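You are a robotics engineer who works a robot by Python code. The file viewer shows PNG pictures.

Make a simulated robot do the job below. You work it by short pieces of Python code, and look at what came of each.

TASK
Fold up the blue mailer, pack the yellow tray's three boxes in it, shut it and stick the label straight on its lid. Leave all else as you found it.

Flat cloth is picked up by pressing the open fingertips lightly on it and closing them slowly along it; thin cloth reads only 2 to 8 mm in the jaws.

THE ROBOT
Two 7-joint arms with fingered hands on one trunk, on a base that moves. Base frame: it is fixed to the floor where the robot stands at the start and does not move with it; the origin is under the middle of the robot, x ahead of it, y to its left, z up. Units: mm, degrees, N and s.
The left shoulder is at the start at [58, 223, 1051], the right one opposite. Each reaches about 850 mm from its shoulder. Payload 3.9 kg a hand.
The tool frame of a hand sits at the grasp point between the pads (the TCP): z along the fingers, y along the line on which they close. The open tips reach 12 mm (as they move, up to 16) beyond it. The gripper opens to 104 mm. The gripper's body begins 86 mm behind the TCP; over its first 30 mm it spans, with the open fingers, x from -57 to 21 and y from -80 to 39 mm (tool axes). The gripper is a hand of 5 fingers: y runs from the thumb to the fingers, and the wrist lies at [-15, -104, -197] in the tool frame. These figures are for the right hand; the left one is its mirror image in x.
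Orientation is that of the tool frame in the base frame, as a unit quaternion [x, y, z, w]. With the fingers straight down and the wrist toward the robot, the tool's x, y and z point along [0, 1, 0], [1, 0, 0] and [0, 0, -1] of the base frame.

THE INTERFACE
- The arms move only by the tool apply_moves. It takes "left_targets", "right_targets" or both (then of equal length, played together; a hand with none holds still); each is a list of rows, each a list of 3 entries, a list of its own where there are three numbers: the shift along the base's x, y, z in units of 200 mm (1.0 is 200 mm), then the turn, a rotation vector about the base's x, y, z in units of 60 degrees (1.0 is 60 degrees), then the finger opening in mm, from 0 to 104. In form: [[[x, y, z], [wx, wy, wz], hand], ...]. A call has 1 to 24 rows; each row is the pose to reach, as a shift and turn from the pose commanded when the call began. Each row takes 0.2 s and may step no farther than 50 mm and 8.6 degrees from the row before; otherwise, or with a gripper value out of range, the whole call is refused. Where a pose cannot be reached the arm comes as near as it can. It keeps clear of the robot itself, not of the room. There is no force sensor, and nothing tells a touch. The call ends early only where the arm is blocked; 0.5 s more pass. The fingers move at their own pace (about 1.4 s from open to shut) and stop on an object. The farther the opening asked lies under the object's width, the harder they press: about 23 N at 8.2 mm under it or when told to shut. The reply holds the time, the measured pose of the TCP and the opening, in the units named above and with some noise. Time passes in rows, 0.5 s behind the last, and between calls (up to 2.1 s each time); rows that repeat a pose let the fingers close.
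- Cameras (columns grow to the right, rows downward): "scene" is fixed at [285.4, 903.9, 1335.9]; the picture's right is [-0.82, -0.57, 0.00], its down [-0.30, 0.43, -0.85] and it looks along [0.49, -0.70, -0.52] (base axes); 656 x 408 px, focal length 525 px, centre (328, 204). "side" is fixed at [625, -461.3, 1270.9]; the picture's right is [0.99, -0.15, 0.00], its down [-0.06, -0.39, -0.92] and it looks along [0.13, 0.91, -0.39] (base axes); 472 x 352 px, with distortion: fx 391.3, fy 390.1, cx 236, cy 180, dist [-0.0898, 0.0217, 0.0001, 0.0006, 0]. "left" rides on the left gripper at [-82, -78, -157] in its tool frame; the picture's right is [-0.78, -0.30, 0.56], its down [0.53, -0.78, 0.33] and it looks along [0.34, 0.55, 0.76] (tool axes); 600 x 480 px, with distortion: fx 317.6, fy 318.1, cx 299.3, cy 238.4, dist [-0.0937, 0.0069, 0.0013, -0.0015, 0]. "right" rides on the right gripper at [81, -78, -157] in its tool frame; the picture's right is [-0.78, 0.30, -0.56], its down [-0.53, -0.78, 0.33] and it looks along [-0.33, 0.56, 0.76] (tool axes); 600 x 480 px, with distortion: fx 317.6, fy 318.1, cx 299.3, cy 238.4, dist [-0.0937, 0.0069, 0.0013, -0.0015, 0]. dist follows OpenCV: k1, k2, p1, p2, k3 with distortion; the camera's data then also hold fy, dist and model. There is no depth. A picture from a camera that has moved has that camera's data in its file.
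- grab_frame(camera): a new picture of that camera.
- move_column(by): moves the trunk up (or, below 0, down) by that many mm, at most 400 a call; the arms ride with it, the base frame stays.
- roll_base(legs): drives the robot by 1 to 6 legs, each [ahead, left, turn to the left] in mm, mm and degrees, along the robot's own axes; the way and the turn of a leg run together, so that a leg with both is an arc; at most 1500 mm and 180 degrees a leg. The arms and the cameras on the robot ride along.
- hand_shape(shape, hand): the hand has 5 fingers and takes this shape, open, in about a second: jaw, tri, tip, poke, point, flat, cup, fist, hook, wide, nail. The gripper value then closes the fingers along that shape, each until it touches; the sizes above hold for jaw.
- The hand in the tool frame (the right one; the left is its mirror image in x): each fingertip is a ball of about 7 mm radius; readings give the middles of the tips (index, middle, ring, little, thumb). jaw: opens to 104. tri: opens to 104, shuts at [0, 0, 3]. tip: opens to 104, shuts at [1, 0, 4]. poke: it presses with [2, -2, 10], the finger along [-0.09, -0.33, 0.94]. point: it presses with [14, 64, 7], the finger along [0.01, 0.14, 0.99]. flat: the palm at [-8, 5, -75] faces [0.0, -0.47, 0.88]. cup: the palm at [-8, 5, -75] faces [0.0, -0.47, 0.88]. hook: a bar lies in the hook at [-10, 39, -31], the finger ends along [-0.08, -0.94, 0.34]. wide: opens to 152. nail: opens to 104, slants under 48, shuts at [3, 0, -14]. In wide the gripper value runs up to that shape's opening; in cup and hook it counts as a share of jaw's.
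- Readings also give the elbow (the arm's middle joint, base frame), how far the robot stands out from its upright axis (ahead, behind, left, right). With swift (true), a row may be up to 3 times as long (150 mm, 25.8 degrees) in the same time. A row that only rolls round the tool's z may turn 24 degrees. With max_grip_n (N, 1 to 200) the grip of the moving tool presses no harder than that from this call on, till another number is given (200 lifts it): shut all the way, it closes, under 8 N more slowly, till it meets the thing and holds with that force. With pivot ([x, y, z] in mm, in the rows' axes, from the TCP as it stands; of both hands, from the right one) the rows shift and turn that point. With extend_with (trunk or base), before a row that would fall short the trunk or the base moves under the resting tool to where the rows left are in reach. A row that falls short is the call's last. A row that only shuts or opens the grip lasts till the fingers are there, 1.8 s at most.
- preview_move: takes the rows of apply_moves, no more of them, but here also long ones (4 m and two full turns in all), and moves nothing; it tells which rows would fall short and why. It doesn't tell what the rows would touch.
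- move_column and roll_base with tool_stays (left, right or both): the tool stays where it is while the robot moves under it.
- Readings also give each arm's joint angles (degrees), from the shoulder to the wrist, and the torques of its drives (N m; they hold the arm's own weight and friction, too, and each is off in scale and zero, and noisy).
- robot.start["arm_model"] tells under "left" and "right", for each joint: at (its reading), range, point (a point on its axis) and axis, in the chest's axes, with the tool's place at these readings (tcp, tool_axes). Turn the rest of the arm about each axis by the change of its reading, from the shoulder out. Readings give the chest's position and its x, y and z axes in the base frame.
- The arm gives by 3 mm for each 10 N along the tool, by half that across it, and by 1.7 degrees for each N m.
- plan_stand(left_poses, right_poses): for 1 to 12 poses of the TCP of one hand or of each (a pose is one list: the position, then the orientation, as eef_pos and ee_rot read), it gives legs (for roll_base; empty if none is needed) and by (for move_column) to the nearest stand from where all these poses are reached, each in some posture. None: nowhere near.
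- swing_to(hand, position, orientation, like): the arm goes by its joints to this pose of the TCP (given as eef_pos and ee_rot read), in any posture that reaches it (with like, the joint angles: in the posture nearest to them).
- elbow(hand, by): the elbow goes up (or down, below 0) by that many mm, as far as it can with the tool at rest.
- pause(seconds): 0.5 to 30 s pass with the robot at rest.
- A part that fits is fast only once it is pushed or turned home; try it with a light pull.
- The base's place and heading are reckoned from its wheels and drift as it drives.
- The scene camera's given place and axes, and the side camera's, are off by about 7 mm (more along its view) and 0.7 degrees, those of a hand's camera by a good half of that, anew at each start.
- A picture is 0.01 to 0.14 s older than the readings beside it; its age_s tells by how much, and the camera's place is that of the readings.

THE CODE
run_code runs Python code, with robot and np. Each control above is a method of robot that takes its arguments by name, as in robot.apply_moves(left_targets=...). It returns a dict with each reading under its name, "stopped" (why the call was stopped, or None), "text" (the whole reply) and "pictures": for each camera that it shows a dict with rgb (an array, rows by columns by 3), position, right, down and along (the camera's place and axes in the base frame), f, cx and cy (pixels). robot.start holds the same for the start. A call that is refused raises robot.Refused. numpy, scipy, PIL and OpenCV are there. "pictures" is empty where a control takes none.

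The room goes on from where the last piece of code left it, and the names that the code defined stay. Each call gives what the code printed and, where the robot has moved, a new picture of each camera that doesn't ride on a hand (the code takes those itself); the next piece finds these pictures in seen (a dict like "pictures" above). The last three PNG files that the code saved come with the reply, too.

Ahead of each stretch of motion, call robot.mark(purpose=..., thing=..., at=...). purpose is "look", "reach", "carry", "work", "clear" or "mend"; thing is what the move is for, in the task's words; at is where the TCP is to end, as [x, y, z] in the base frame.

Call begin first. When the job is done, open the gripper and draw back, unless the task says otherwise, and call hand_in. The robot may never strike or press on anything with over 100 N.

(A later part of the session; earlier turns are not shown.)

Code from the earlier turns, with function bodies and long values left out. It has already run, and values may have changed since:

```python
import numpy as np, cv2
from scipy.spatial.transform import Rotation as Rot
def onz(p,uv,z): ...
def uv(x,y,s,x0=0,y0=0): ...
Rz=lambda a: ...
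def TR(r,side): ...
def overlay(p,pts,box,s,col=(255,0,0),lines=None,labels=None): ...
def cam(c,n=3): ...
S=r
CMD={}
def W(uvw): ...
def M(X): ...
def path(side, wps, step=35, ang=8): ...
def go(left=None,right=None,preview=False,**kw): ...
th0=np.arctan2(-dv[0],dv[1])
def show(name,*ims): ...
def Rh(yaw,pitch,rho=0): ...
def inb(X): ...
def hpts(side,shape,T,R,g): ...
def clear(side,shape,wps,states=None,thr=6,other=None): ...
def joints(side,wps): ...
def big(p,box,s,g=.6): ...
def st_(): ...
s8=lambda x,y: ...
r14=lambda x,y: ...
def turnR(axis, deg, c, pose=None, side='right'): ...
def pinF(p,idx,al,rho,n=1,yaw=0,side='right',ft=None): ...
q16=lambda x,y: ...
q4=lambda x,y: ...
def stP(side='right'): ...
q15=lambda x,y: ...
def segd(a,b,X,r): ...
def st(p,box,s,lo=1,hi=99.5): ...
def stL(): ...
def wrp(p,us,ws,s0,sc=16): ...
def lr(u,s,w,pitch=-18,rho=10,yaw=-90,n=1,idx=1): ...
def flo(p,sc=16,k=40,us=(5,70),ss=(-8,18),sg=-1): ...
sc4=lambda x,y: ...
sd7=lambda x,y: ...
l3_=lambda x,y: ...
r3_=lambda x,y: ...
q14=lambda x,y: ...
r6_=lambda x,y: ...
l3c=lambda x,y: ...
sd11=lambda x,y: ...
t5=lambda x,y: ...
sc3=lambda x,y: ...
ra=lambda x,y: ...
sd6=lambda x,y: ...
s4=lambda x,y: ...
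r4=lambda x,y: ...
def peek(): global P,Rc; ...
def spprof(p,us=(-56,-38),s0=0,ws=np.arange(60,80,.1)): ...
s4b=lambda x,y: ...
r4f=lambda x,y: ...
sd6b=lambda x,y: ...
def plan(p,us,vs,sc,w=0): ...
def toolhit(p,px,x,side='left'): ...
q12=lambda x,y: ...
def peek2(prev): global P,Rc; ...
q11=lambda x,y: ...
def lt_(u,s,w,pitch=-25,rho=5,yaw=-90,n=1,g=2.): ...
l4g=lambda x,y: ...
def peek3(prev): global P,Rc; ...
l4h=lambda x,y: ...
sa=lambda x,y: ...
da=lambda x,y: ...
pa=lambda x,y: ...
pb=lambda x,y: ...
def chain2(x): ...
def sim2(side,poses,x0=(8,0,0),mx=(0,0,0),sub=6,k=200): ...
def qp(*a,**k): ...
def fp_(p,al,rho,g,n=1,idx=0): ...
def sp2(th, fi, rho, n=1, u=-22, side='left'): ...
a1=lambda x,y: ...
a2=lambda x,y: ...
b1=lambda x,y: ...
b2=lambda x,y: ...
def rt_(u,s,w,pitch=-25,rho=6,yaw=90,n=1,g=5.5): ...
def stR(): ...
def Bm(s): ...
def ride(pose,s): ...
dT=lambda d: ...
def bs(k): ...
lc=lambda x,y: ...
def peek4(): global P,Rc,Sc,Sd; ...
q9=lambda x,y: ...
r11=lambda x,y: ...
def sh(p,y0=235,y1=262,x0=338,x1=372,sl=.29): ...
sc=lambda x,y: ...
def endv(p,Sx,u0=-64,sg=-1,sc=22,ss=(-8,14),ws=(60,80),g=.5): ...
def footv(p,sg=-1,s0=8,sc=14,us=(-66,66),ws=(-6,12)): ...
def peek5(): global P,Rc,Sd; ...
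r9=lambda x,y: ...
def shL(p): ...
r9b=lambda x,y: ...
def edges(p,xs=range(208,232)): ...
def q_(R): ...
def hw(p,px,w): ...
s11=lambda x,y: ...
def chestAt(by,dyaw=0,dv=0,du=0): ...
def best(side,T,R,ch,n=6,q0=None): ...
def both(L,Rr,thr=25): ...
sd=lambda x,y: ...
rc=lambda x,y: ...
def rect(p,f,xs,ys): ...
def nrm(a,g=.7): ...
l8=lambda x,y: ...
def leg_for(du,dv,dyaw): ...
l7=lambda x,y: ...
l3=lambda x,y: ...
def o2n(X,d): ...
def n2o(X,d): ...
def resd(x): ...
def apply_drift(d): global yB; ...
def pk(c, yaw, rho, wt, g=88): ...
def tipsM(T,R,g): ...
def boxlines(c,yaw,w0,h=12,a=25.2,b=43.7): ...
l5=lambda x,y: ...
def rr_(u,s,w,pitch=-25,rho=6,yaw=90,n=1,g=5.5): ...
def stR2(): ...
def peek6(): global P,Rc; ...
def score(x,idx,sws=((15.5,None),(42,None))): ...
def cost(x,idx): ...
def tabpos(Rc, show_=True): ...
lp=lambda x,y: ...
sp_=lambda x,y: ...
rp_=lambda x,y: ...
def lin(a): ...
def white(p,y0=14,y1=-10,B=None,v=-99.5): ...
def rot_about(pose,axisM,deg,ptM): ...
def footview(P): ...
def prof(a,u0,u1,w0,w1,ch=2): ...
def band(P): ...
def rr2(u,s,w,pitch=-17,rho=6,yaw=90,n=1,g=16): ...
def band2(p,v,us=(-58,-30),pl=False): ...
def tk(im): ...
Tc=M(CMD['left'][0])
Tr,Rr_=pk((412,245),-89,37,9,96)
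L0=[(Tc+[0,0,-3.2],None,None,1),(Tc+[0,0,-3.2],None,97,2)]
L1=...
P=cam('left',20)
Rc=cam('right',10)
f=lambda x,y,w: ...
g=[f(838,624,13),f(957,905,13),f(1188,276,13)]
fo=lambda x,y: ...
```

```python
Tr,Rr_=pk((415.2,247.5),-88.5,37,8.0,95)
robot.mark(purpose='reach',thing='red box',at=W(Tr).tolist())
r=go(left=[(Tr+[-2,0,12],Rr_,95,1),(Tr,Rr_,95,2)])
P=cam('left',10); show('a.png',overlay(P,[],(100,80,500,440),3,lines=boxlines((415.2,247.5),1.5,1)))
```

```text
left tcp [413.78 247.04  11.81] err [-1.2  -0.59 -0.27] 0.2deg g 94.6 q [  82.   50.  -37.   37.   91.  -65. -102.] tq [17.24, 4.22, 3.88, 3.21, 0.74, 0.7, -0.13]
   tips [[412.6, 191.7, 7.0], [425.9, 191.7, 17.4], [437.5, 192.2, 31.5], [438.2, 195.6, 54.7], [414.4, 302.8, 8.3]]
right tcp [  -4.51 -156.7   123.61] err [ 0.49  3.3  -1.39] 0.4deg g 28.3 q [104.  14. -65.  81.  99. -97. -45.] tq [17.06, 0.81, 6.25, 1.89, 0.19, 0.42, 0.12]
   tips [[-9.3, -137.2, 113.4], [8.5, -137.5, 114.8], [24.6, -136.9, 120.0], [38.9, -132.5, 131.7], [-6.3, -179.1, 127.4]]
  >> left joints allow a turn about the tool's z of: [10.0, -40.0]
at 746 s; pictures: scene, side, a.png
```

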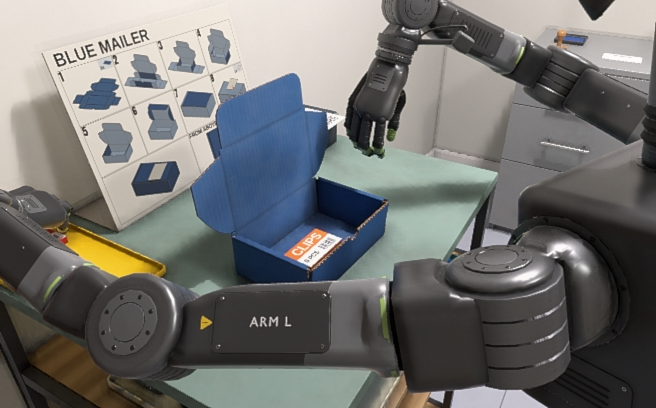

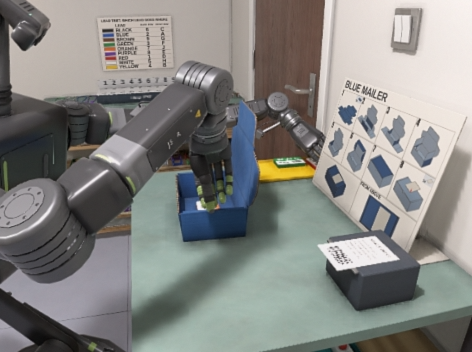

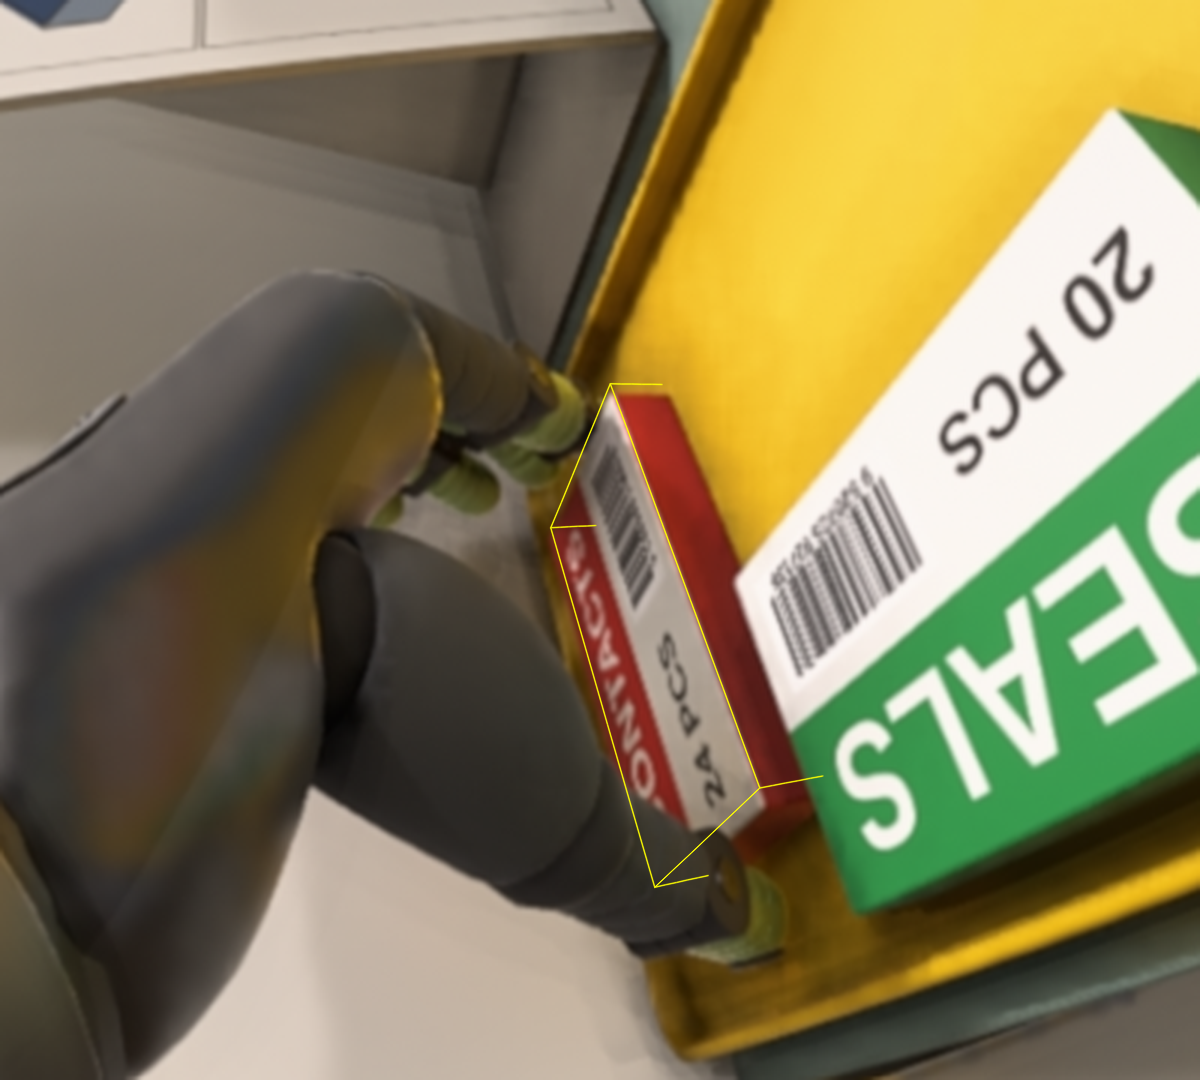

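```python
robot.mark(purpose='reach',thing='red box',at=W(Tr).tolist())
r=go(left=[(None,None,70,1)])
print(S['left_fingertips'])
robot.mark(purpose='carry',thing='red box',at=W(Tr+[-14,3,30]).tolist())
r=go(left=[(Tr+[0,0,10],None,None,1),(Tr+[-14,3,30],None,None,1)])
P=cam('left',10); Tn=M(TR(S,'left')[0]); show('a.png',overlay(P,[],(100,80,500,440),3,lines=boxlines(Tn[:2]+[1.4,1],1.5,Tn[2]-11)))
```

```text
left tcp [415.03 247.54  13.31] err [ 0.04 -0.1   1.23] 0.2deg g 92.3 q [  82.   50.  -37.   37.   91.  -65. -102.] tq [16.59, 4.03, 3.55, 3.43, 0.74, 0.58, -0.11]
   tips [[414.0, 193.6, 8.4], [426.7, 196.7, 19.4], [438.7, 198.2, 32.3], [440.7, 200.1, 52.6], [417.1, 297.6, 8.9]]
right tcp [  -4.9  -156.57  123.91] err [ 0.1   3.43 -1.09] 0.4deg g 28.3 q [104.  14. -65.  81.  99. -97. -45.] tq [16.96, 0.82, 5.68, 1.61, 0.12, 0.4, 0.03]
   tips [[-9.7, -137.0, 113.7], [8.1, -137.3, 115.1], [24.2, -136.8, 120.3], [38.5, -132.4, 132.0], [-6.7, -179.0, 127.7]]
  >> left joints allow a turn about the tool's z of: [10.0, -40.0]
[[-6.0, 53.7, 4.2], [10.9, 51.3, 3.0], [28.3, 50.5, 0.0], [42.2, 49.5, -15.1], [1.0, -50.1, 3.9]]
left tcp [400.66 250.87  41.91] err [-0.33  0.24 -0.17] 0.2deg g 87.0 q [ 82.  54. -37.  45.  91. -67. -96.] tq [17.1, 3.93, 5.2, 3.46, 0.91, 0.79, -0.19]
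   tips [[400.7, 204.5, 35.3], [412.5, 202.8, 46.5], [423.6, 203.4, 60.5], [426.3, 203.4, 81.2], [402.9, 290.3, 36.8]]
right tcp [  -5.   -156.56  124.11] err [-0.    3.44 -0.89] 0.4deg g 28.3 q [104.  14. -65.  81.  99. -97. -45.] tq [17.08, 1.04, 6.07, 1.44, 0.19, 0.45, 0.1]
   tips [[-9.8, -137.0, 113.9], [8.0, -137.3, 115.3], [24.1, -136.8, 120.5], [38.4, -132.4, 132.2], [-6.8, -179.0, 127.9]]
  >> left joints allow a turn about the tool's z of: [20.0, -40.0]
at 748 s; pictures: scene, side, a.png
```

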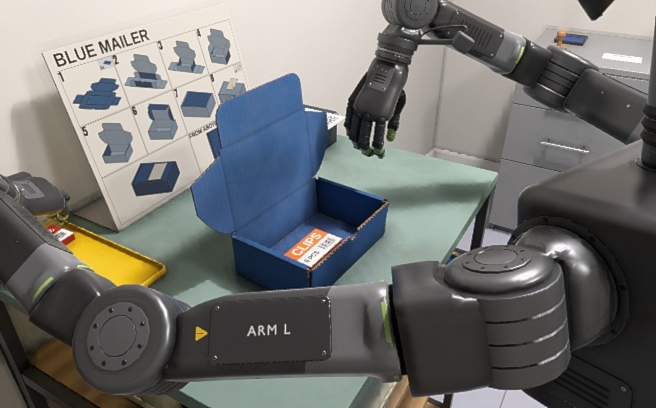

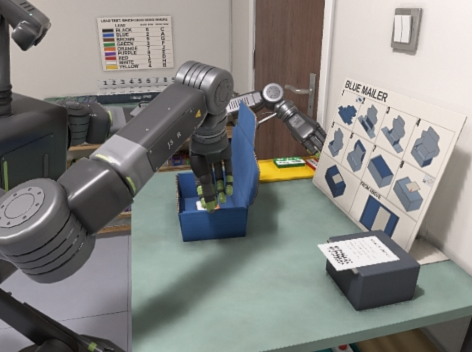

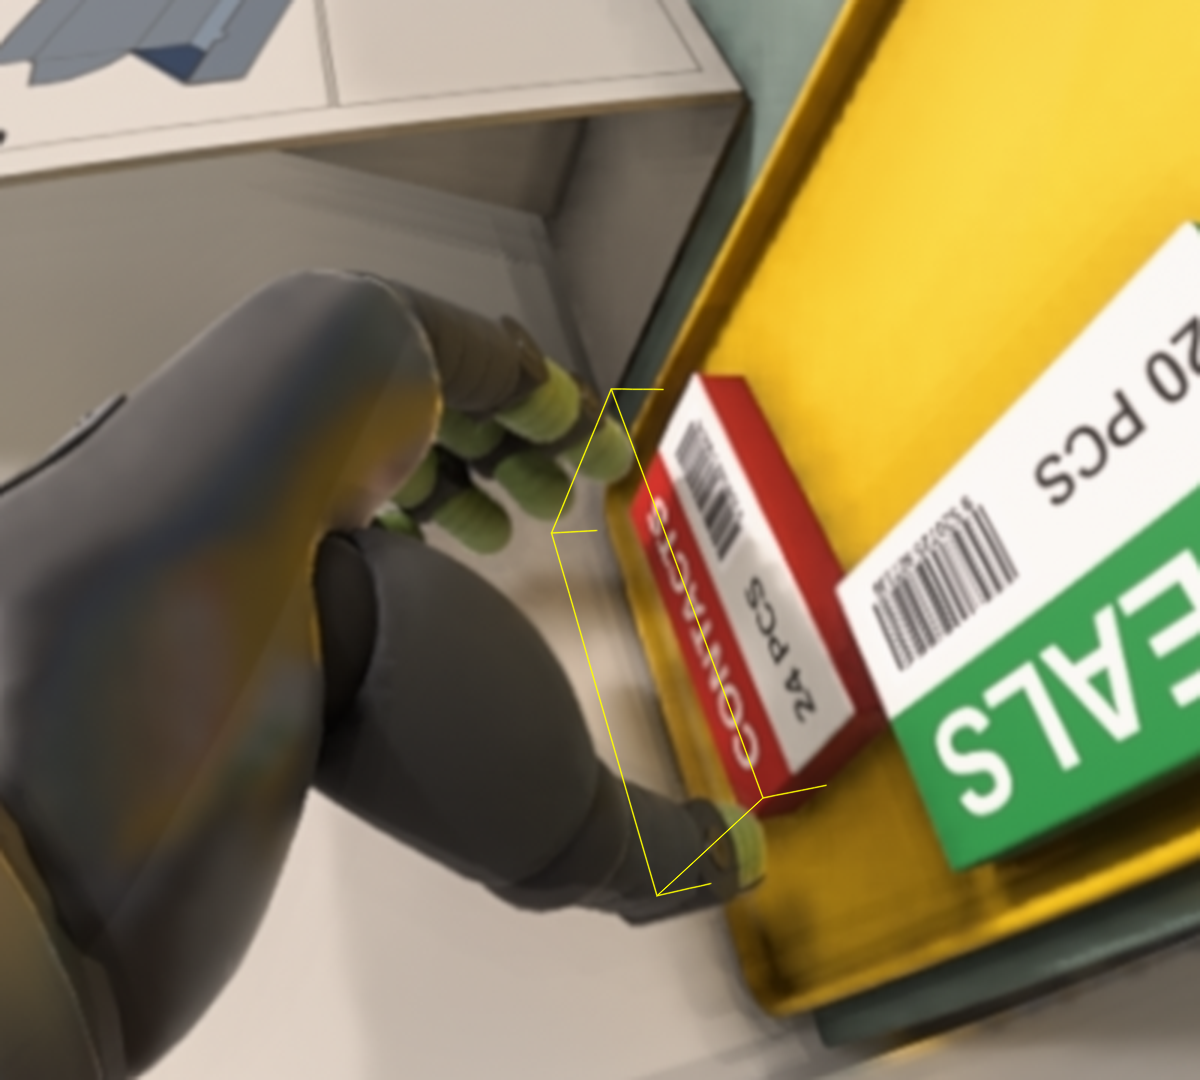

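```python
f=lambda x,y,w:M(onz(P,uv(x,y,3,100,80),W([0,0,w])[2]))
c=[f(696,374,13),f(853,713,13),f(633,512,13)]; cR_=(c[1]+c[2])/2; yR=np.degrees(np.arctan2(*(c[1]-c[0])[1::-1])); print(np.round(c,1).tolist(),np.linalg.norm(c[0]-c[1]).round(1),np.linalg.norm(c[0]-c[2]).round(1),cR_.round(1),yR.round(1))
print('rim',[f(*p,10).round(1).tolist() for p in((606,492),(700,320),(848,5),(775,1013),(1000,935),(1195,860))])
print(S['left_fingertips'],S['left_grip_width'])
```

```text
[[389.3, 192.3, 13.0], [385.3, 280.5, 13.0], [440.1, 196.0, 13.0]] 88.3 50.9 [412.7 238.2  13. ] 92.6
rim [[457.3, 176.4, 10.0], [383.4, 180.1, 10.0], [304.6, 177.7, 10.0], [456.8, 320.8, 10.0], [376.3, 323.4, 10.0], [335.8, 324.5, 10.0]]
[[-5.9, 46.1, 6.1], [10.2, 48.5, 4.3], [27.6, 48.7, -0.2], [42.2, 49.5, -15.1], [0.3, -39.5, 4.8]] 87.0
at 748 s; pictures: none, as the robot has not moved
```

```python
Tr,Rr_=pk((412.9,240.8),-87.5,37,9.7,95)
Rr_=Rot.from_rotvec(Rz(th0)@np.array([-1,0,0])*np.radians(0.6)).as_matrix()@Rr_
t=np.array([[-6.0,55.0,4.2],[1.0,-55.5,3.9]]); print((t@(Rz(th0).T@Rr_).T+Tr).round(1))
robot.mark(purpose='mend',thing='red box',at=W(Tr).tolist())
r=go(left=[(Tr+[-7,3,22],Rr_,95,2),(Tr+[-1,0,10],Rr_,95,1),(Tr,Rr_,95,2)])
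P=cam('left',10); show('a.png',overlay(P,[],(100,80,500,440),3,lines=boxlines(cR_[:2],2.6,1)))
```

```text
[[412.8 185.6   9.6]
 [413.4 296.3   8.5]]
left tcp [413.22 241.57  13.71] err [ 0.53  0.64 -0.07] 0.4deg g 96.4 q [ 81.  50. -36.  40.  90. -64. -99.] tq [17.39, 4.49, 4.45, 3.48, 0.66, 0.72, -0.15]
   tips [[413.2, 188.2, 8.8], [425.7, 187.1, 19.6], [437.1, 188.7, 33.1], [438.6, 192.9, 54.6], [413.1, 297.4, 9.0]]
right tcp [  -4.81 -156.58  123.91] err [ 0.19  3.42 -1.09] 0.4deg g 28.3 q [104.  14. -65.  81.  99. -97. -45.] tq [17.03, 1.24, 5.72, 1.66, 0.18, 0.45, 0.07]
   tips [[-9.6, -137.0, 113.7], [8.2, -137.3, 115.1], [24.3, -136.8, 120.3], [38.6, -132.4, 132.0], [-6.6, -179.0, 127.7]]
  >> left joints allow a turn about the tool's z of: [10.0, -40.0]
at 750 s; pictures: scene, side, a.png
```

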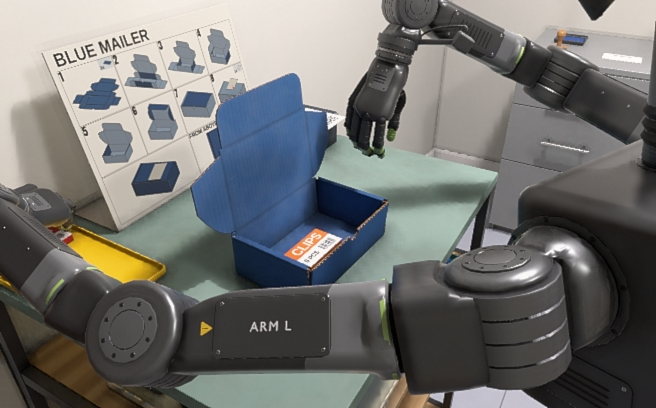

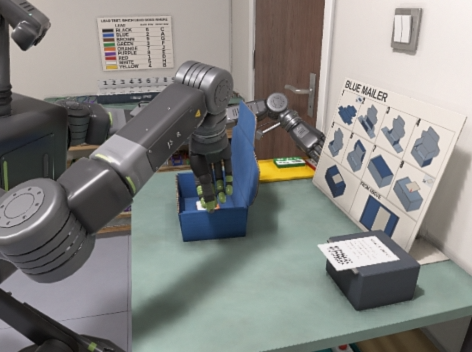

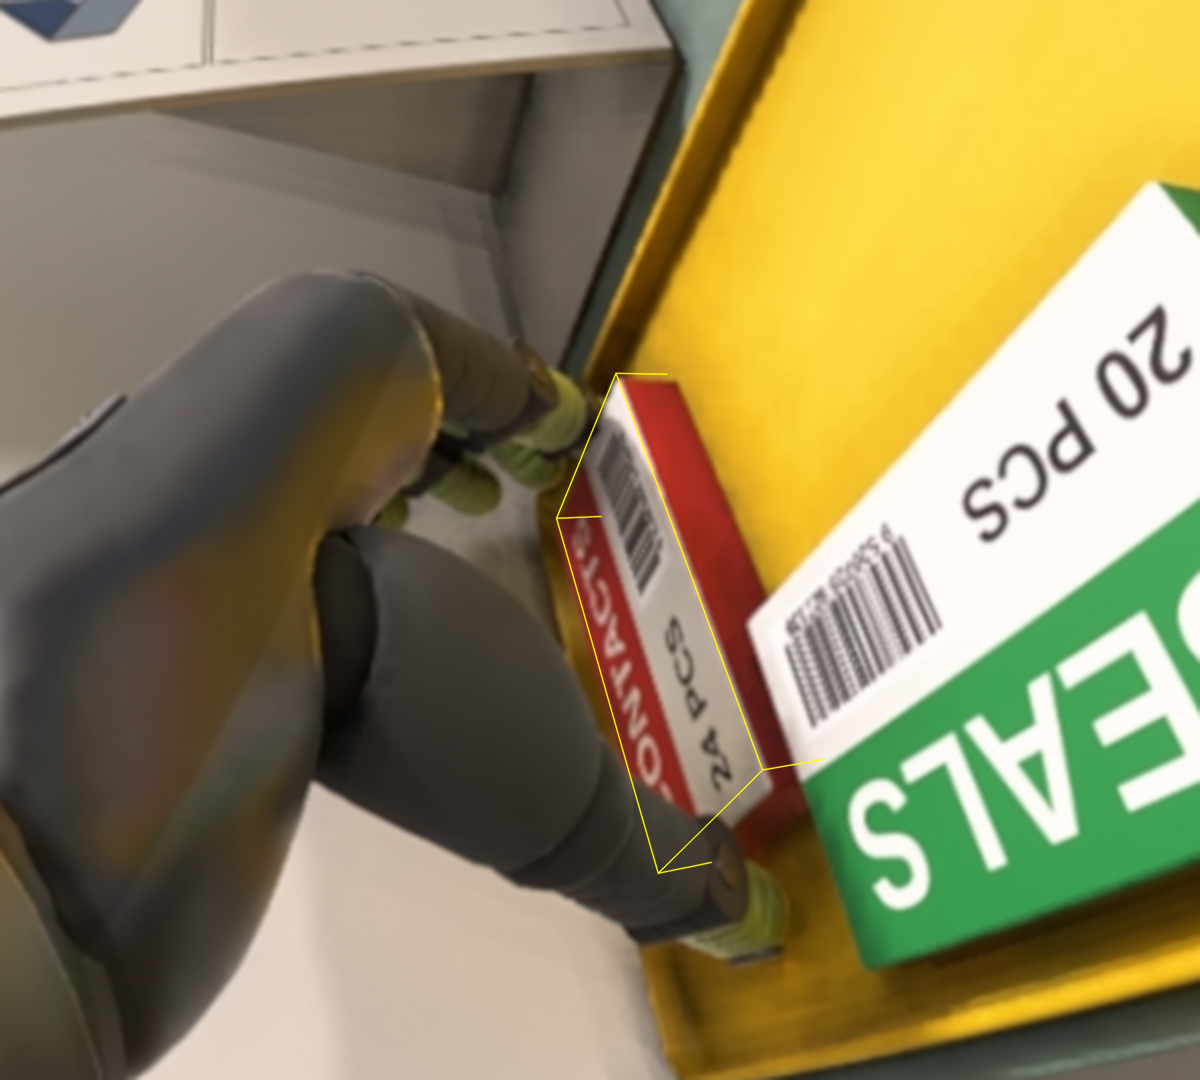

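```python
robot.mark(purpose='reach',thing='red box',at=W(Tr).tolist())
r=go(left=[(None,None,70,4)])
print(S['left_fingertips'])
P=cam('left',10); show('a.png',overlay(P,[],(100,80,500,440),3,lines=boxlines(cR_[:2],2.6,1)))
```

```text
left tcp [412.58 241.12  14.81] err [-0.11  0.19  1.03] 0.5deg g 92.8 q [ 81.  50. -36.  40.  90. -64. -99.] tq [16.24, 4.82, 4.02, 3.02, 0.53, 0.73, -0.17]
   tips [[412.4, 187.8, 10.0], [425.4, 191.4, 21.0], [436.9, 193.4, 33.7], [439.7, 197.9, 53.6], [413.2, 290.4, 10.6]]
right tcp [  -4.82 -156.78  123.81] err [ 0.18  3.22 -1.19] 0.4deg g 28.3 q [104.  14. -65.  81.  99. -97. -45.] tq [17.43, 0.44, 5.76, 1.96, 0.21, 0.41, 0.14]
   tips [[-9.6, -137.2, 113.6], [8.1, -137.5, 115.0], [24.3, -137.0, 120.2], [38.6, -132.6, 131.9], [-6.6, -179.2, 127.6]]
  >> left joints allow a turn about the tool's z of: [10.0, -40.0]
[[-6.1, 53.0, 4.7], [11.1, 50.4, 3.7], [28.0, 49.4, 0.5], [42.5, 46.0, -13.7], [0.8, -49.4, 2.9]]
at 751 s; pictures: scene, side, a.png
```

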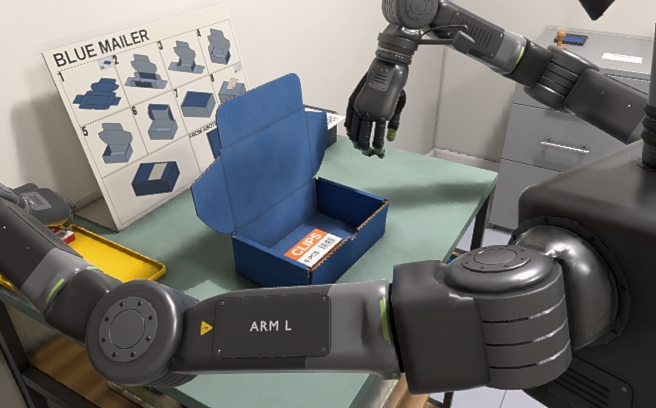

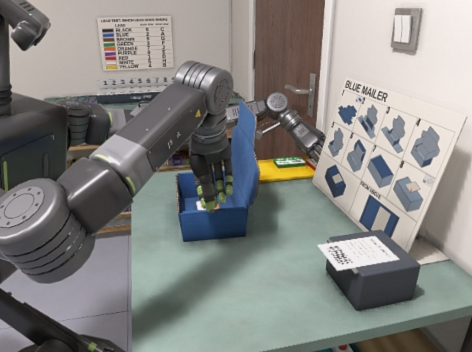

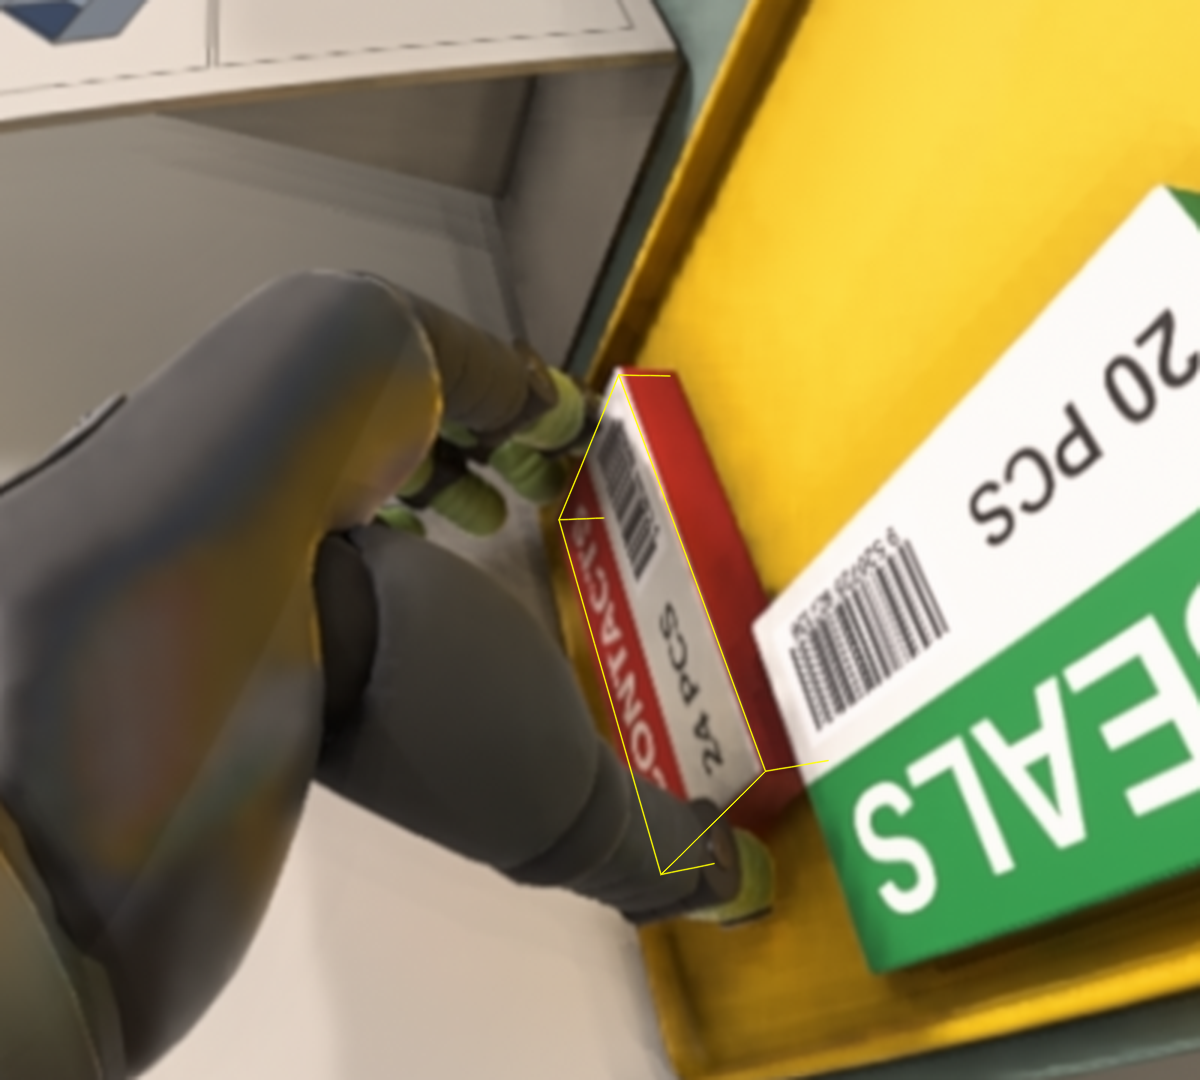

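```python
robot.mark(purpose='reach',thing='red box',at=W(Tr+[0,1,2.2]).tolist())
r=go(left=[(Tr+[0,1,2.2],None,70,1),(None,None,70,4)])
print(S['left_fingertips'])
P=cam('left',10); show('a.png',overlay(P,[],(100,80,500,440),3,lines=boxlines(cR_[:2],2.6,1)))
```

```text
left tcp [413.07 242.19  15.31] err [ 0.38  0.25 -0.67] 0.4deg g 92.7 q [ 81.  50. -36.  40.  90. -64. -99.] tq [17.6, 5.06, 4.42, 3.98, 0.84, 0.81, -0.17]
   tips [[413.1, 188.9, 10.4], [426.1, 192.5, 21.5], [437.5, 194.5, 34.2], [440.3, 199.0, 54.0], [413.8, 291.1, 10.7]]
right tcp [  -4.7  -156.49  123.91] err [ 0.3   3.51 -1.09] 0.4deg g 28.3 q [105.  14. -65.  81.  99. -97. -45.] tq [17.95, 2.44, 5.99, 2.04, 0.28, 0.37, 0.12]
   tips [[-9.5, -136.9, 113.7], [8.3, -137.2, 115.1], [24.4, -136.7, 120.3], [38.7, -132.3, 132.0], [-6.5, -178.9, 127.7]]
  >> left joints allow a turn about the tool's z of: [10.0, -40.0]
[[-6.1, 53.0, 4.7], [11.1, 50.4, 3.7], [28.0, 49.4, 0.5], [42.5, 46.0, -13.7], [0.7, -49.0, 3.4]]
at 752 s; pictures: scene, side, a.png
```

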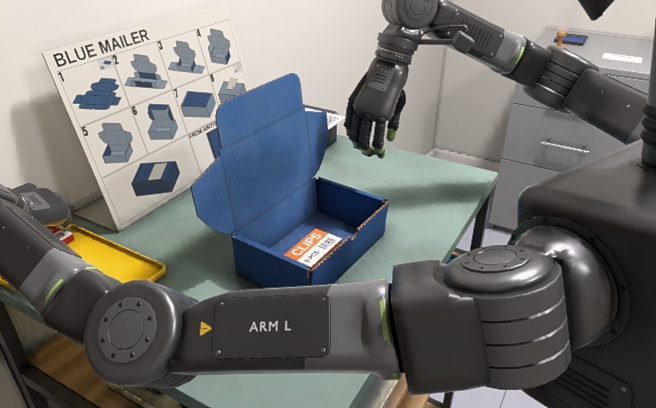

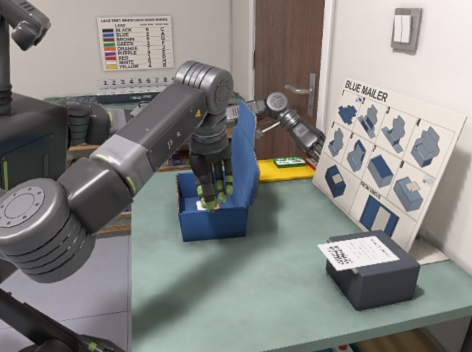

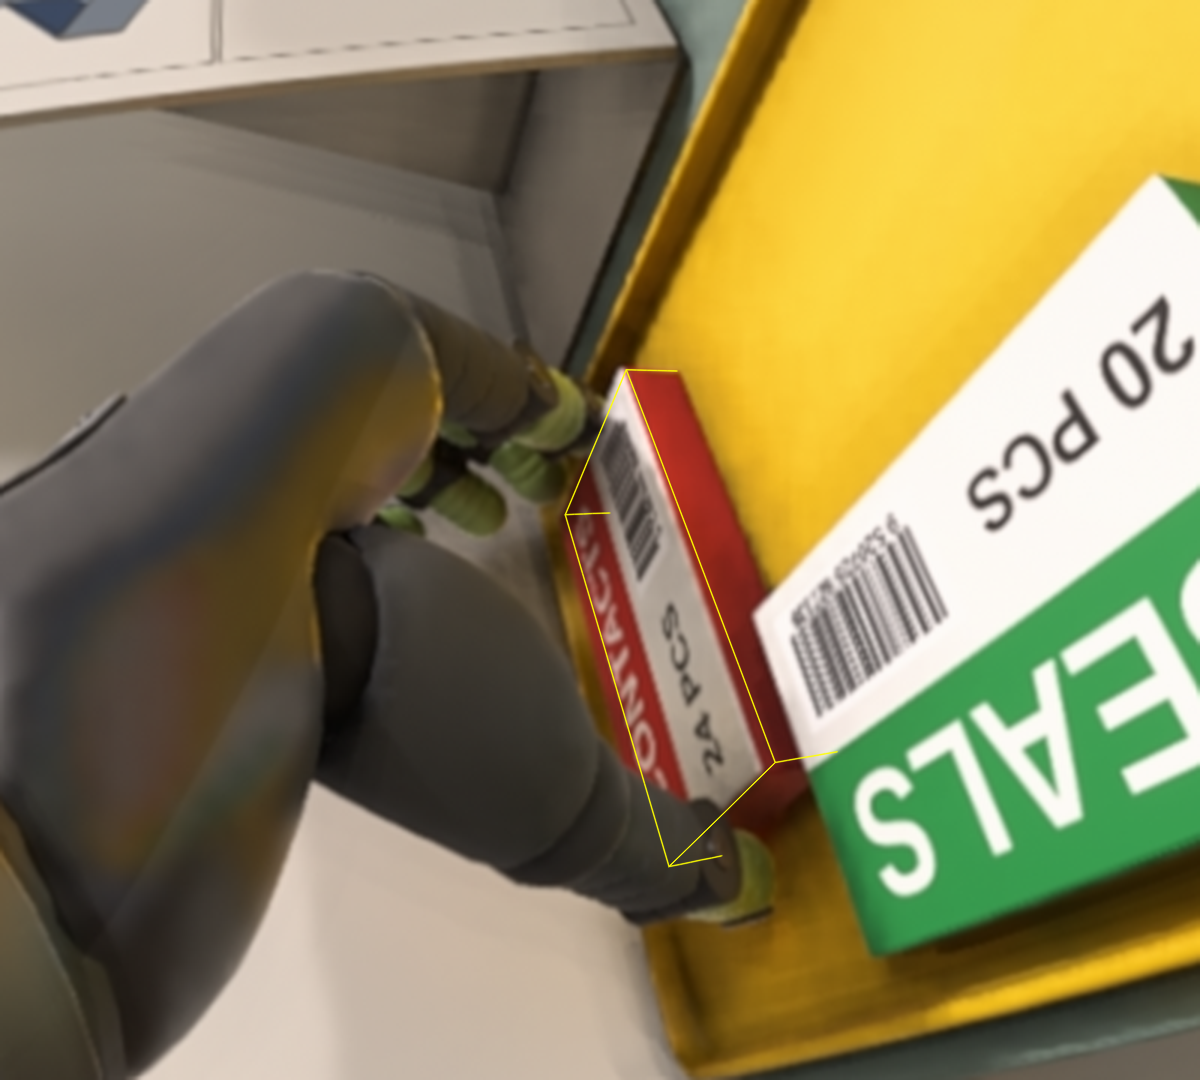

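```python
robot.mark(purpose='carry',thing='red box',at=W(Tr+[-12,4,28]).tolist())
r=go(left=[(Tr+[0,2,10],None,None,2),(Tr+[-12,4,28],None,None,2)])
print(S['left_fingertips'])
P=cam('left',10); Tn=M(TR(S,'left')[0]); show('a.png',overlay(P,[],(100,80,500,440),3,lines=boxlines(Tn[:2]+[0,-3.5],2.6,Tn[2]-13.5)))
```

```text
left tcp [400.1  246.61  40.61] err [-0.59  1.67 -1.17] 0.4deg g 82.8 q [ 81.  54. -39.  47.  92. -65. -94.] tq [16.87, 5.27, 5.33, 4.04, 0.79, 0.86, -0.07]
   tips [[400.3, 200.6, 35.7], [412.3, 201.9, 45.9], [423.6, 203.4, 60.1], [428.0, 205.3, 79.3], [401.0, 292.2, 37.4]]
right tcp [  -4.61 -156.7   123.71] err [ 0.39  3.3  -1.29] 0.4deg g 28.3 q [105.  14. -65.  81.  99. -97. -45.] tq [17.03, 1.33, 5.99, 1.53, 0.26, 0.38, 0.09]
   tips [[-9.4, -137.2, 113.5], [8.4, -137.5, 114.9], [24.5, -136.9, 120.1], [38.8, -132.5, 131.8], [-6.4, -179.1, 127.5]]
  >> left joints allow a turn about the tool's z of: [20.0, -40.0]
[[-5.5, 45.7, 4.7], [10.3, 45.3, 3.8], [27.9, 44.9, -0.7], [43.1, 44.1, -13.3], [1.4, -45.6, 2.5]]
at 754 s; pictures: scene, side, a.png
```

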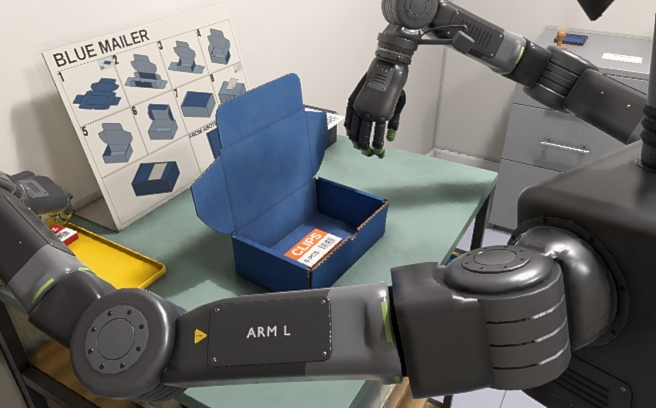

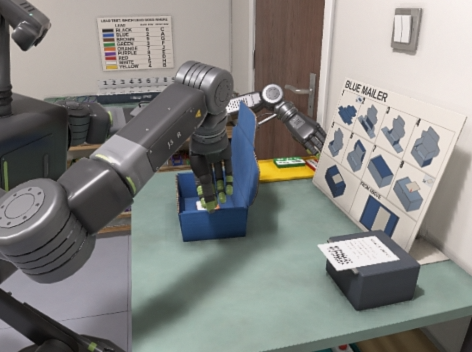

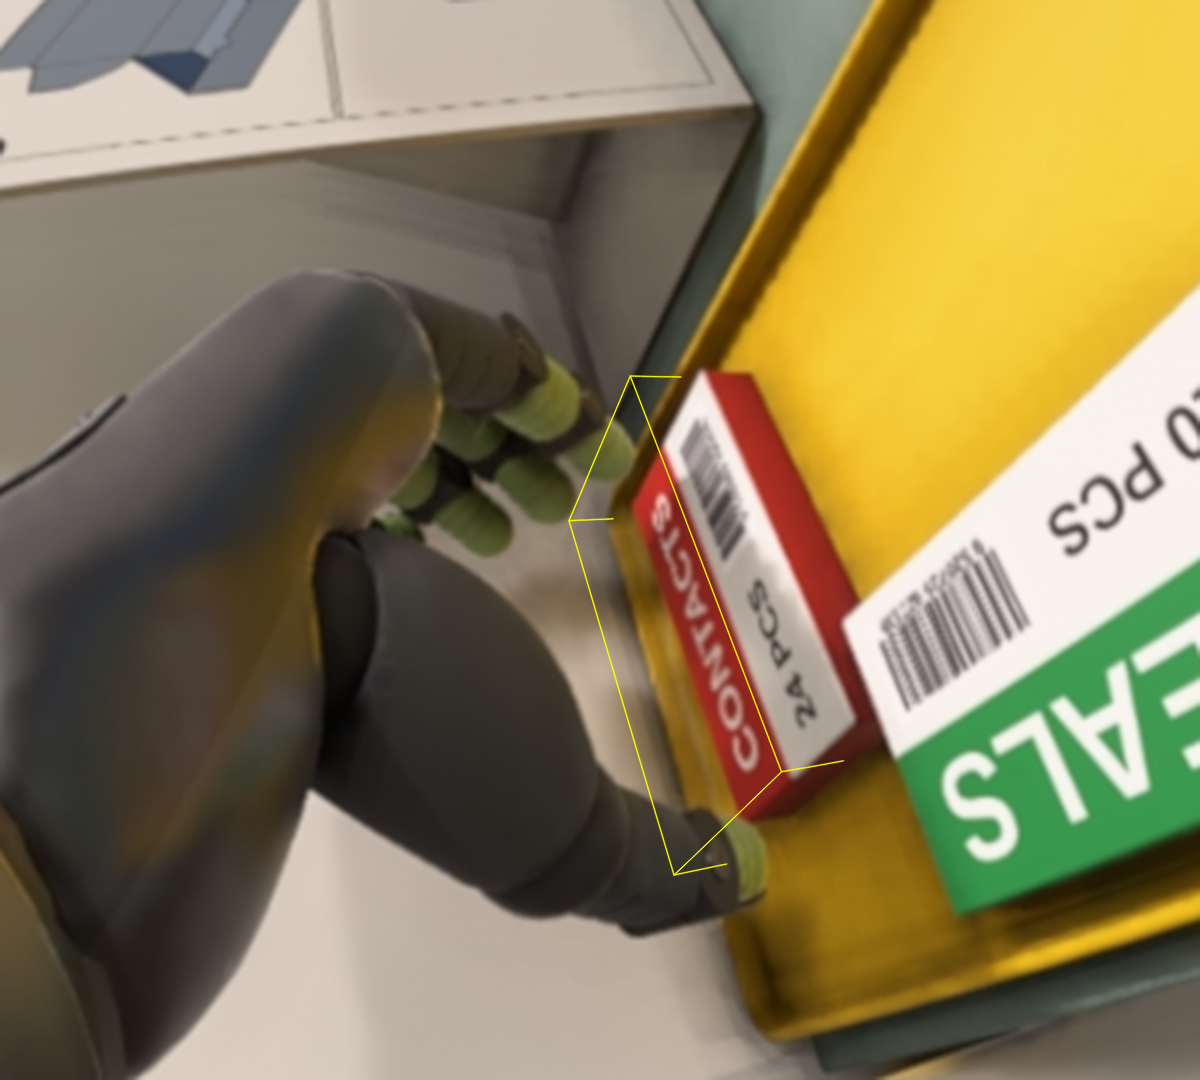

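```python
f=lambda x,y,w:M(onz(P,uv(x,y,3,100,80),W([0,0,w])[2]))
c=[f(703,370,13),f(855,718,13),f(636,512,13)]; cR_=(c[1]+c[2])/2; yR=np.degrees(np.arctan2(*(c[1]-c[0])[1::-1])); print(np.round(c,1).tolist(),cR_.round(1),yR.round(1))
print('green',f(843,622,13).round(1),f(955,910,13).round(1))
Tg,Rg=pk((330.5,289),-2.4,0,9.5,97); print(Tg,tipsM(Tg,Rg,97))
L=[((378,258,52),Rh(-68,0,27),90),((345,278,52),Rh(-35,0,10),97),(Tg+[0,0,26],Rg,97)]
joints('left',L+[(Tg,Rg,97)])
for T_,R_,g_ in path('left',L):
    X,r_,n_=hpts('left','jaw',M(T_),R_,g_); print((X[:,0]+r_).max().round(),(X[:,1]-r_).min().round(),(X[:,2]-r_).min().round(),end=' | ')
```

```text
[[387.7, 186.1, 13.0], [384.4, 275.1, 13.0], [440.6, 190.0, 13.0]] [412.5 232.5  13. ] 92.1
green [376.8 259.2  13. ] [378.5 311.3  13. ]
[330.45 289.    12.9 ] [[386.2, 280.7, 10.6], [386.9, 297.6, 9.5], [387.6, 314.6, 13.9], [385.9, 329.7, 28.9], [274.5, 291.3, 9.5]]
0 [80, 55, -36, 51, 85, -65, -82] 0.0 [ -9. 388. 134.]
1 [81, 56, -39, 55, 81, -65, -70] 0.0 [-11. 395. 139.]
2 [83, 58, -44, 58, 79, -66, -60] 0.0 [-12. 400. 147.]
3 [84, 59, -47, 60, 78, -65, -50] 0.0 [-16. 407. 152.]
4 [85, 61, -50, 62, 77, -65, -40] 0.0 [-19. 413. 156.]
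5 [87, 62, -53, 63, 76, -66, -31] 0.0 [-21. 418. 161.]
6 [88, 63, -55, 64, 75, -67, -22] 0.0 [-24. 422. 165.]
7 [90, 64, -58, 65, 74, -68, -14] 0.0 [-25. 426. 170.]
8 [89, 65, -59, 68, 72, -67, -5] 0.0 [-29. 431. 170.]
9 [89, 66, -60, 70, 70, -67, 4] 0.0 [-33. 436. 171.]
10 [89, 67, -61, 72, 67, -67, 13] 0.0 [-36. 440. 171.]
11 [89, 68, -62, 73, 65, -68, 22] 0.0 [-38. 443. 171.]
12 [89, 68, -63, 75, 63, -69, 30] 0.0 [-40. 445. 172.]
13 [85, 69, -63, 75, 62, -66, 32] 0.0 [-42. 447. 163.]
433.0 178.0 34.0 | 432.0 182.0 37.0 | 432.0 186.0 39.0 | 431.0 194.0 40.0 | 429.0 203.0 41.0 | 427.0 210.0 41.0 | 423.0 219.0 41.0 | 419.0 212.0 41.0 | 415.0 205.0 39.0 | 411.0 199.0 36.0 | 409.0 193.0 33.0 | 407.0 189.0 31.0 | 404.0 186.0 28.0 |
at 754 s; pictures: none, as the robot has not moved
```

```python
Tg,Rg=pk((331,291.5),-2.4,0,9.5,97)
L=[((378,258,52),Rh(-68,0,27),90),((345,278,52),Rh(-35,0,10),97),(Tg+[0,0,22],Rg,97)]
robot.mark(purpose='reach',thing='green box',at=W(L[-1][0]).tolist())
r=go(left=L)
P=cam('left',10); show('a.png',overlay(P,[],(100,80,500,440),3,lines=boxlines((330.5,288),87.6,1)+boxlines(cR_[:2],2.1,1)))
```

```text
left tcp [329.4  291.89  34.81] err [-1.55  0.39 -0.09] 0.3deg g 96.4 q [ 78.  66. -46.  76.  57. -74.  27.] tq [13.76, 6.32, 7.26, 1.63, -0.14, 0.98, -0.17]
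   tips [[384.2, 283.8, 32.2], [385.1, 300.2, 31.5], [386.9, 317.3, 35.8], [386.0, 332.9, 54.1], [273.4, 294.1, 30.8]]
right tcp [  -4.61 -156.7   123.71] err [ 0.39  3.3  -1.29] 0.4deg g 28.3 q [105.  14. -65.  81.  99. -97. -45.] tq [17.52, 0.89, 5.77, 1.67, 0.16, 0.46, 0.21]
   tips [[-9.4, -137.2, 113.5], [8.4, -137.5, 114.9], [24.5, -136.9, 120.1], [38.8, -132.5, 131.8], [-6.4, -179.1, 127.5]]
  >> left joints allow a turn about the tool's z of: [70.0, -100.0]
at 757 s; pictures: scene, side, a.png
```

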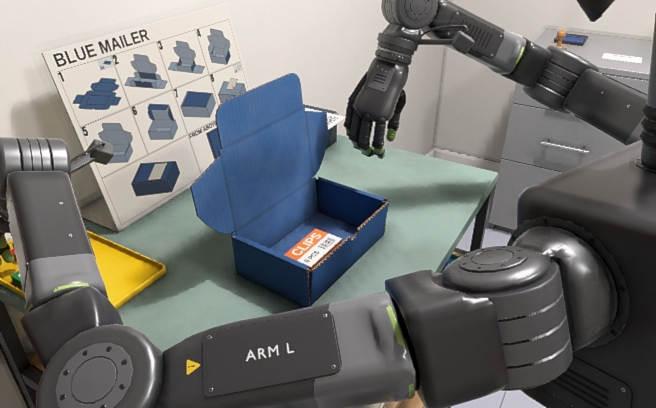

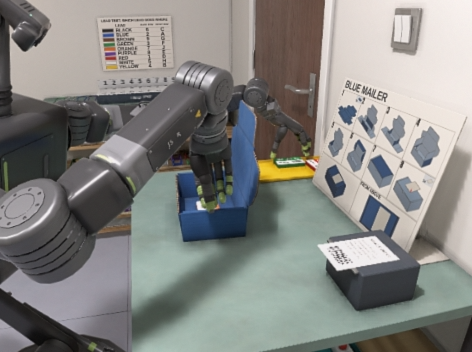

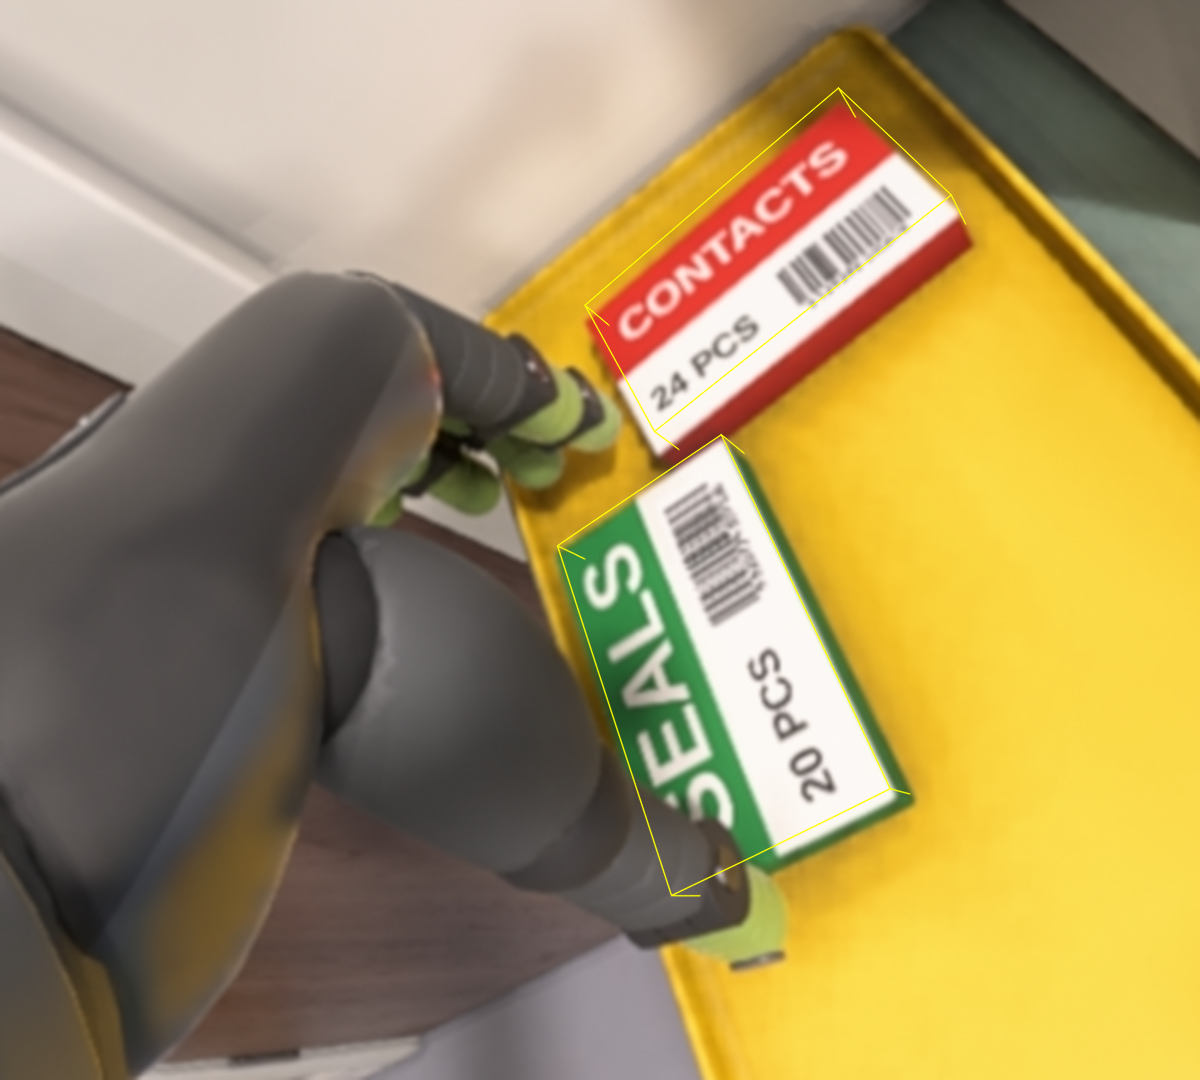

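```python
f=lambda x,y,w:M(onz(P,uv(x,y,3,100,80),W([0,0,w])[2]))
for w in(12,13):
    c=[f(722,440,w),f(557,548,w),f(897,797,w)]; print('green',np.round(c,1).tolist(),np.linalg.norm(c[0]-c[1]).round(1),np.linalg.norm(c[0]-c[2]).round(1),((c[1]+c[2])/2).round(1),np.degrees(np.arctan2(*(c[0]-c[2])[1::-1])).round(1))
    c=[f(960,210,w),f(660,456,w),f(845,100,w),f(586,322,w)]; print('red',np.round(c,1).tolist(),np.linalg.norm(c[0]-c[1]).round(1),np.linalg.norm(c[0]-c[2]).round(1),np.mean(c,0).round(1),np.degrees(np.arctan2(*(c[1]-c[0])[1::-1])).round(1))
print('rim',[f(*p,10).round(1).tolist() for p in((858,28),(1195,375),(486,320),(530,560),(585,705),(700,1075))])
```

```text
green [[372.3, 261.6, 12.0], [375.2, 312.1, 12.0], [284.0, 264.4, 12.0]] 50.6 88.3 [329.6 288.3  12. ] -1.8
red [[384.6, 188.6, 12.0], [379.3, 277.0, 12.0], [435.2, 190.5, 12.0], [431.5, 279.3, 12.0]] 88.6 50.6 [407.6 233.9  12. ] 93.5
green [[371.6, 261.4, 13.0], [374.5, 311.6, 13.0], [283.8, 264.2, 13.0]] 50.3 87.8 [329.2 287.9  13. ] -1.8
red [[383.9, 188.8, 13.0], [378.5, 276.7, 13.0], [434.1, 190.7, 13.0], [430.4, 278.9, 13.0]] 88.1 50.3 [406.7 233.8  13. ] 93.5
rim [[455.7, 175.0, 10.0], [322.4, 177.0, 10.0], [461.9, 308.7, 10.0], [378.7, 321.7, 10.0], [335.6, 320.7, 10.0], [256.1, 324.3, 10.0]]
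at 757 s; pictures: none, as the robot has not moved
```

```python
R_=Rot.from_rotvec(Rz(th0)@np.array([1,0,0])*np.radians(5)).as_matrix()@Rh(-1.8,0.3,0)
t=np.array([[-5.8,55.3,4.0],[11,55.6,4.6],[28,55.5,0.3],[43,54,-17],[0.5,-55.8,3.9]])@(Rz(th0).T@R_).T
Tg=np.array([330.0,293.0,9.5-t[4,2]]); print((t+Tg).round(1)); Rg=R_
robot.mark(purpose='reach',thing='green box',at=W(Tg).tolist())
r=go(left=[(Tg+[0,0,11],Rg,96,1),(Tg,Rg,96,2)])
r=go(left=[(None,None,70,5)])
print(S['left_fingertips'])
P=cam('left',10); show('a.png',overlay(P,[],(100,80,500,440),3,lines=boxlines((329.4,288.1),88.2,1)+boxlines((407,233.8),3.5,1)))
```

```text
[[385.1 285.8   9.1]
 [385.9 302.6  10. ]
 [386.4 319.1  15.8]
 [385.2 332.6  34.3]
 [274.3 295.6   9.5]]
left tcp [328.62 293.36  12.91] err [-1.38  0.36 -0.57] 0.4deg g 96.4 q [ 77.  65. -49.  76.  52. -74.  29.] tq [14.01, 5.29, 6.9, 2.17, -0.37, 0.9, -0.14]
   tips [[383.5, 286.1, 8.9], [384.2, 302.5, 9.6], [385.9, 319.2, 15.4], [385.1, 333.1, 35.0], [272.6, 295.3, 9.8]]
right tcp [  -4.8  -156.48  123.91] err [ 0.2   3.52 -1.09] 0.4deg g 28.3 q [105.  14. -65.  81.  99. -97. -45.] tq [16.43, 0.96, 5.88, 1.84, 0.22, 0.47, 0.03]
   tips [[-9.6, -136.9, 113.7], [8.2, -137.2, 115.1], [24.3, -136.7, 120.3], [38.6, -132.3, 132.0], [-6.6, -178.9, 127.7]]
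  >> left joints allow a turn about the tool's z of: [70.0, -100.0]
left tcp [328.68 292.96  12.91] err [-1.32 -0.04 -0.57] 0.4deg g 86.0 q [ 77.  65. -49.  76.  52. -74.  29.] tq [13.93, 6.23, 6.59, 1.72, -0.2, 0.74, -0.21]
   tips [[377.9, 285.4, 7.2], [380.6, 303.1, 10.5], [377.5, 319.2, 15.7], [376.9, 332.8, 30.9], [279.8, 294.6, 9.8]]
right tcp [  -4.81 -156.58  123.81] err [ 0.19  3.42 -1.19] 0.4deg g 28.3 q [105.  14. -65.  81.  99. -97. -45.] tq [17.58, 1.56, 5.8, 1.55, 0.24, 0.43, 0.14]
   tips [[-9.6, -137.0, 113.6], [8.2, -137.3, 115.0], [24.3, -136.8, 120.2], [38.6, -132.4, 131.9], [-6.6, -179.0, 127.6]]
  >> left joints allow a turn about the tool's z of: [70.0, -100.0]
[[-6.2, 49.4, 5.4], [11.8, 51.5, 3.7], [28.2, 47.8, 0.0], [43.0, 46.8, -13.9], [-0.4, -48.9, 2.8]]
at 760 s; pictures: scene, side, a.png
```

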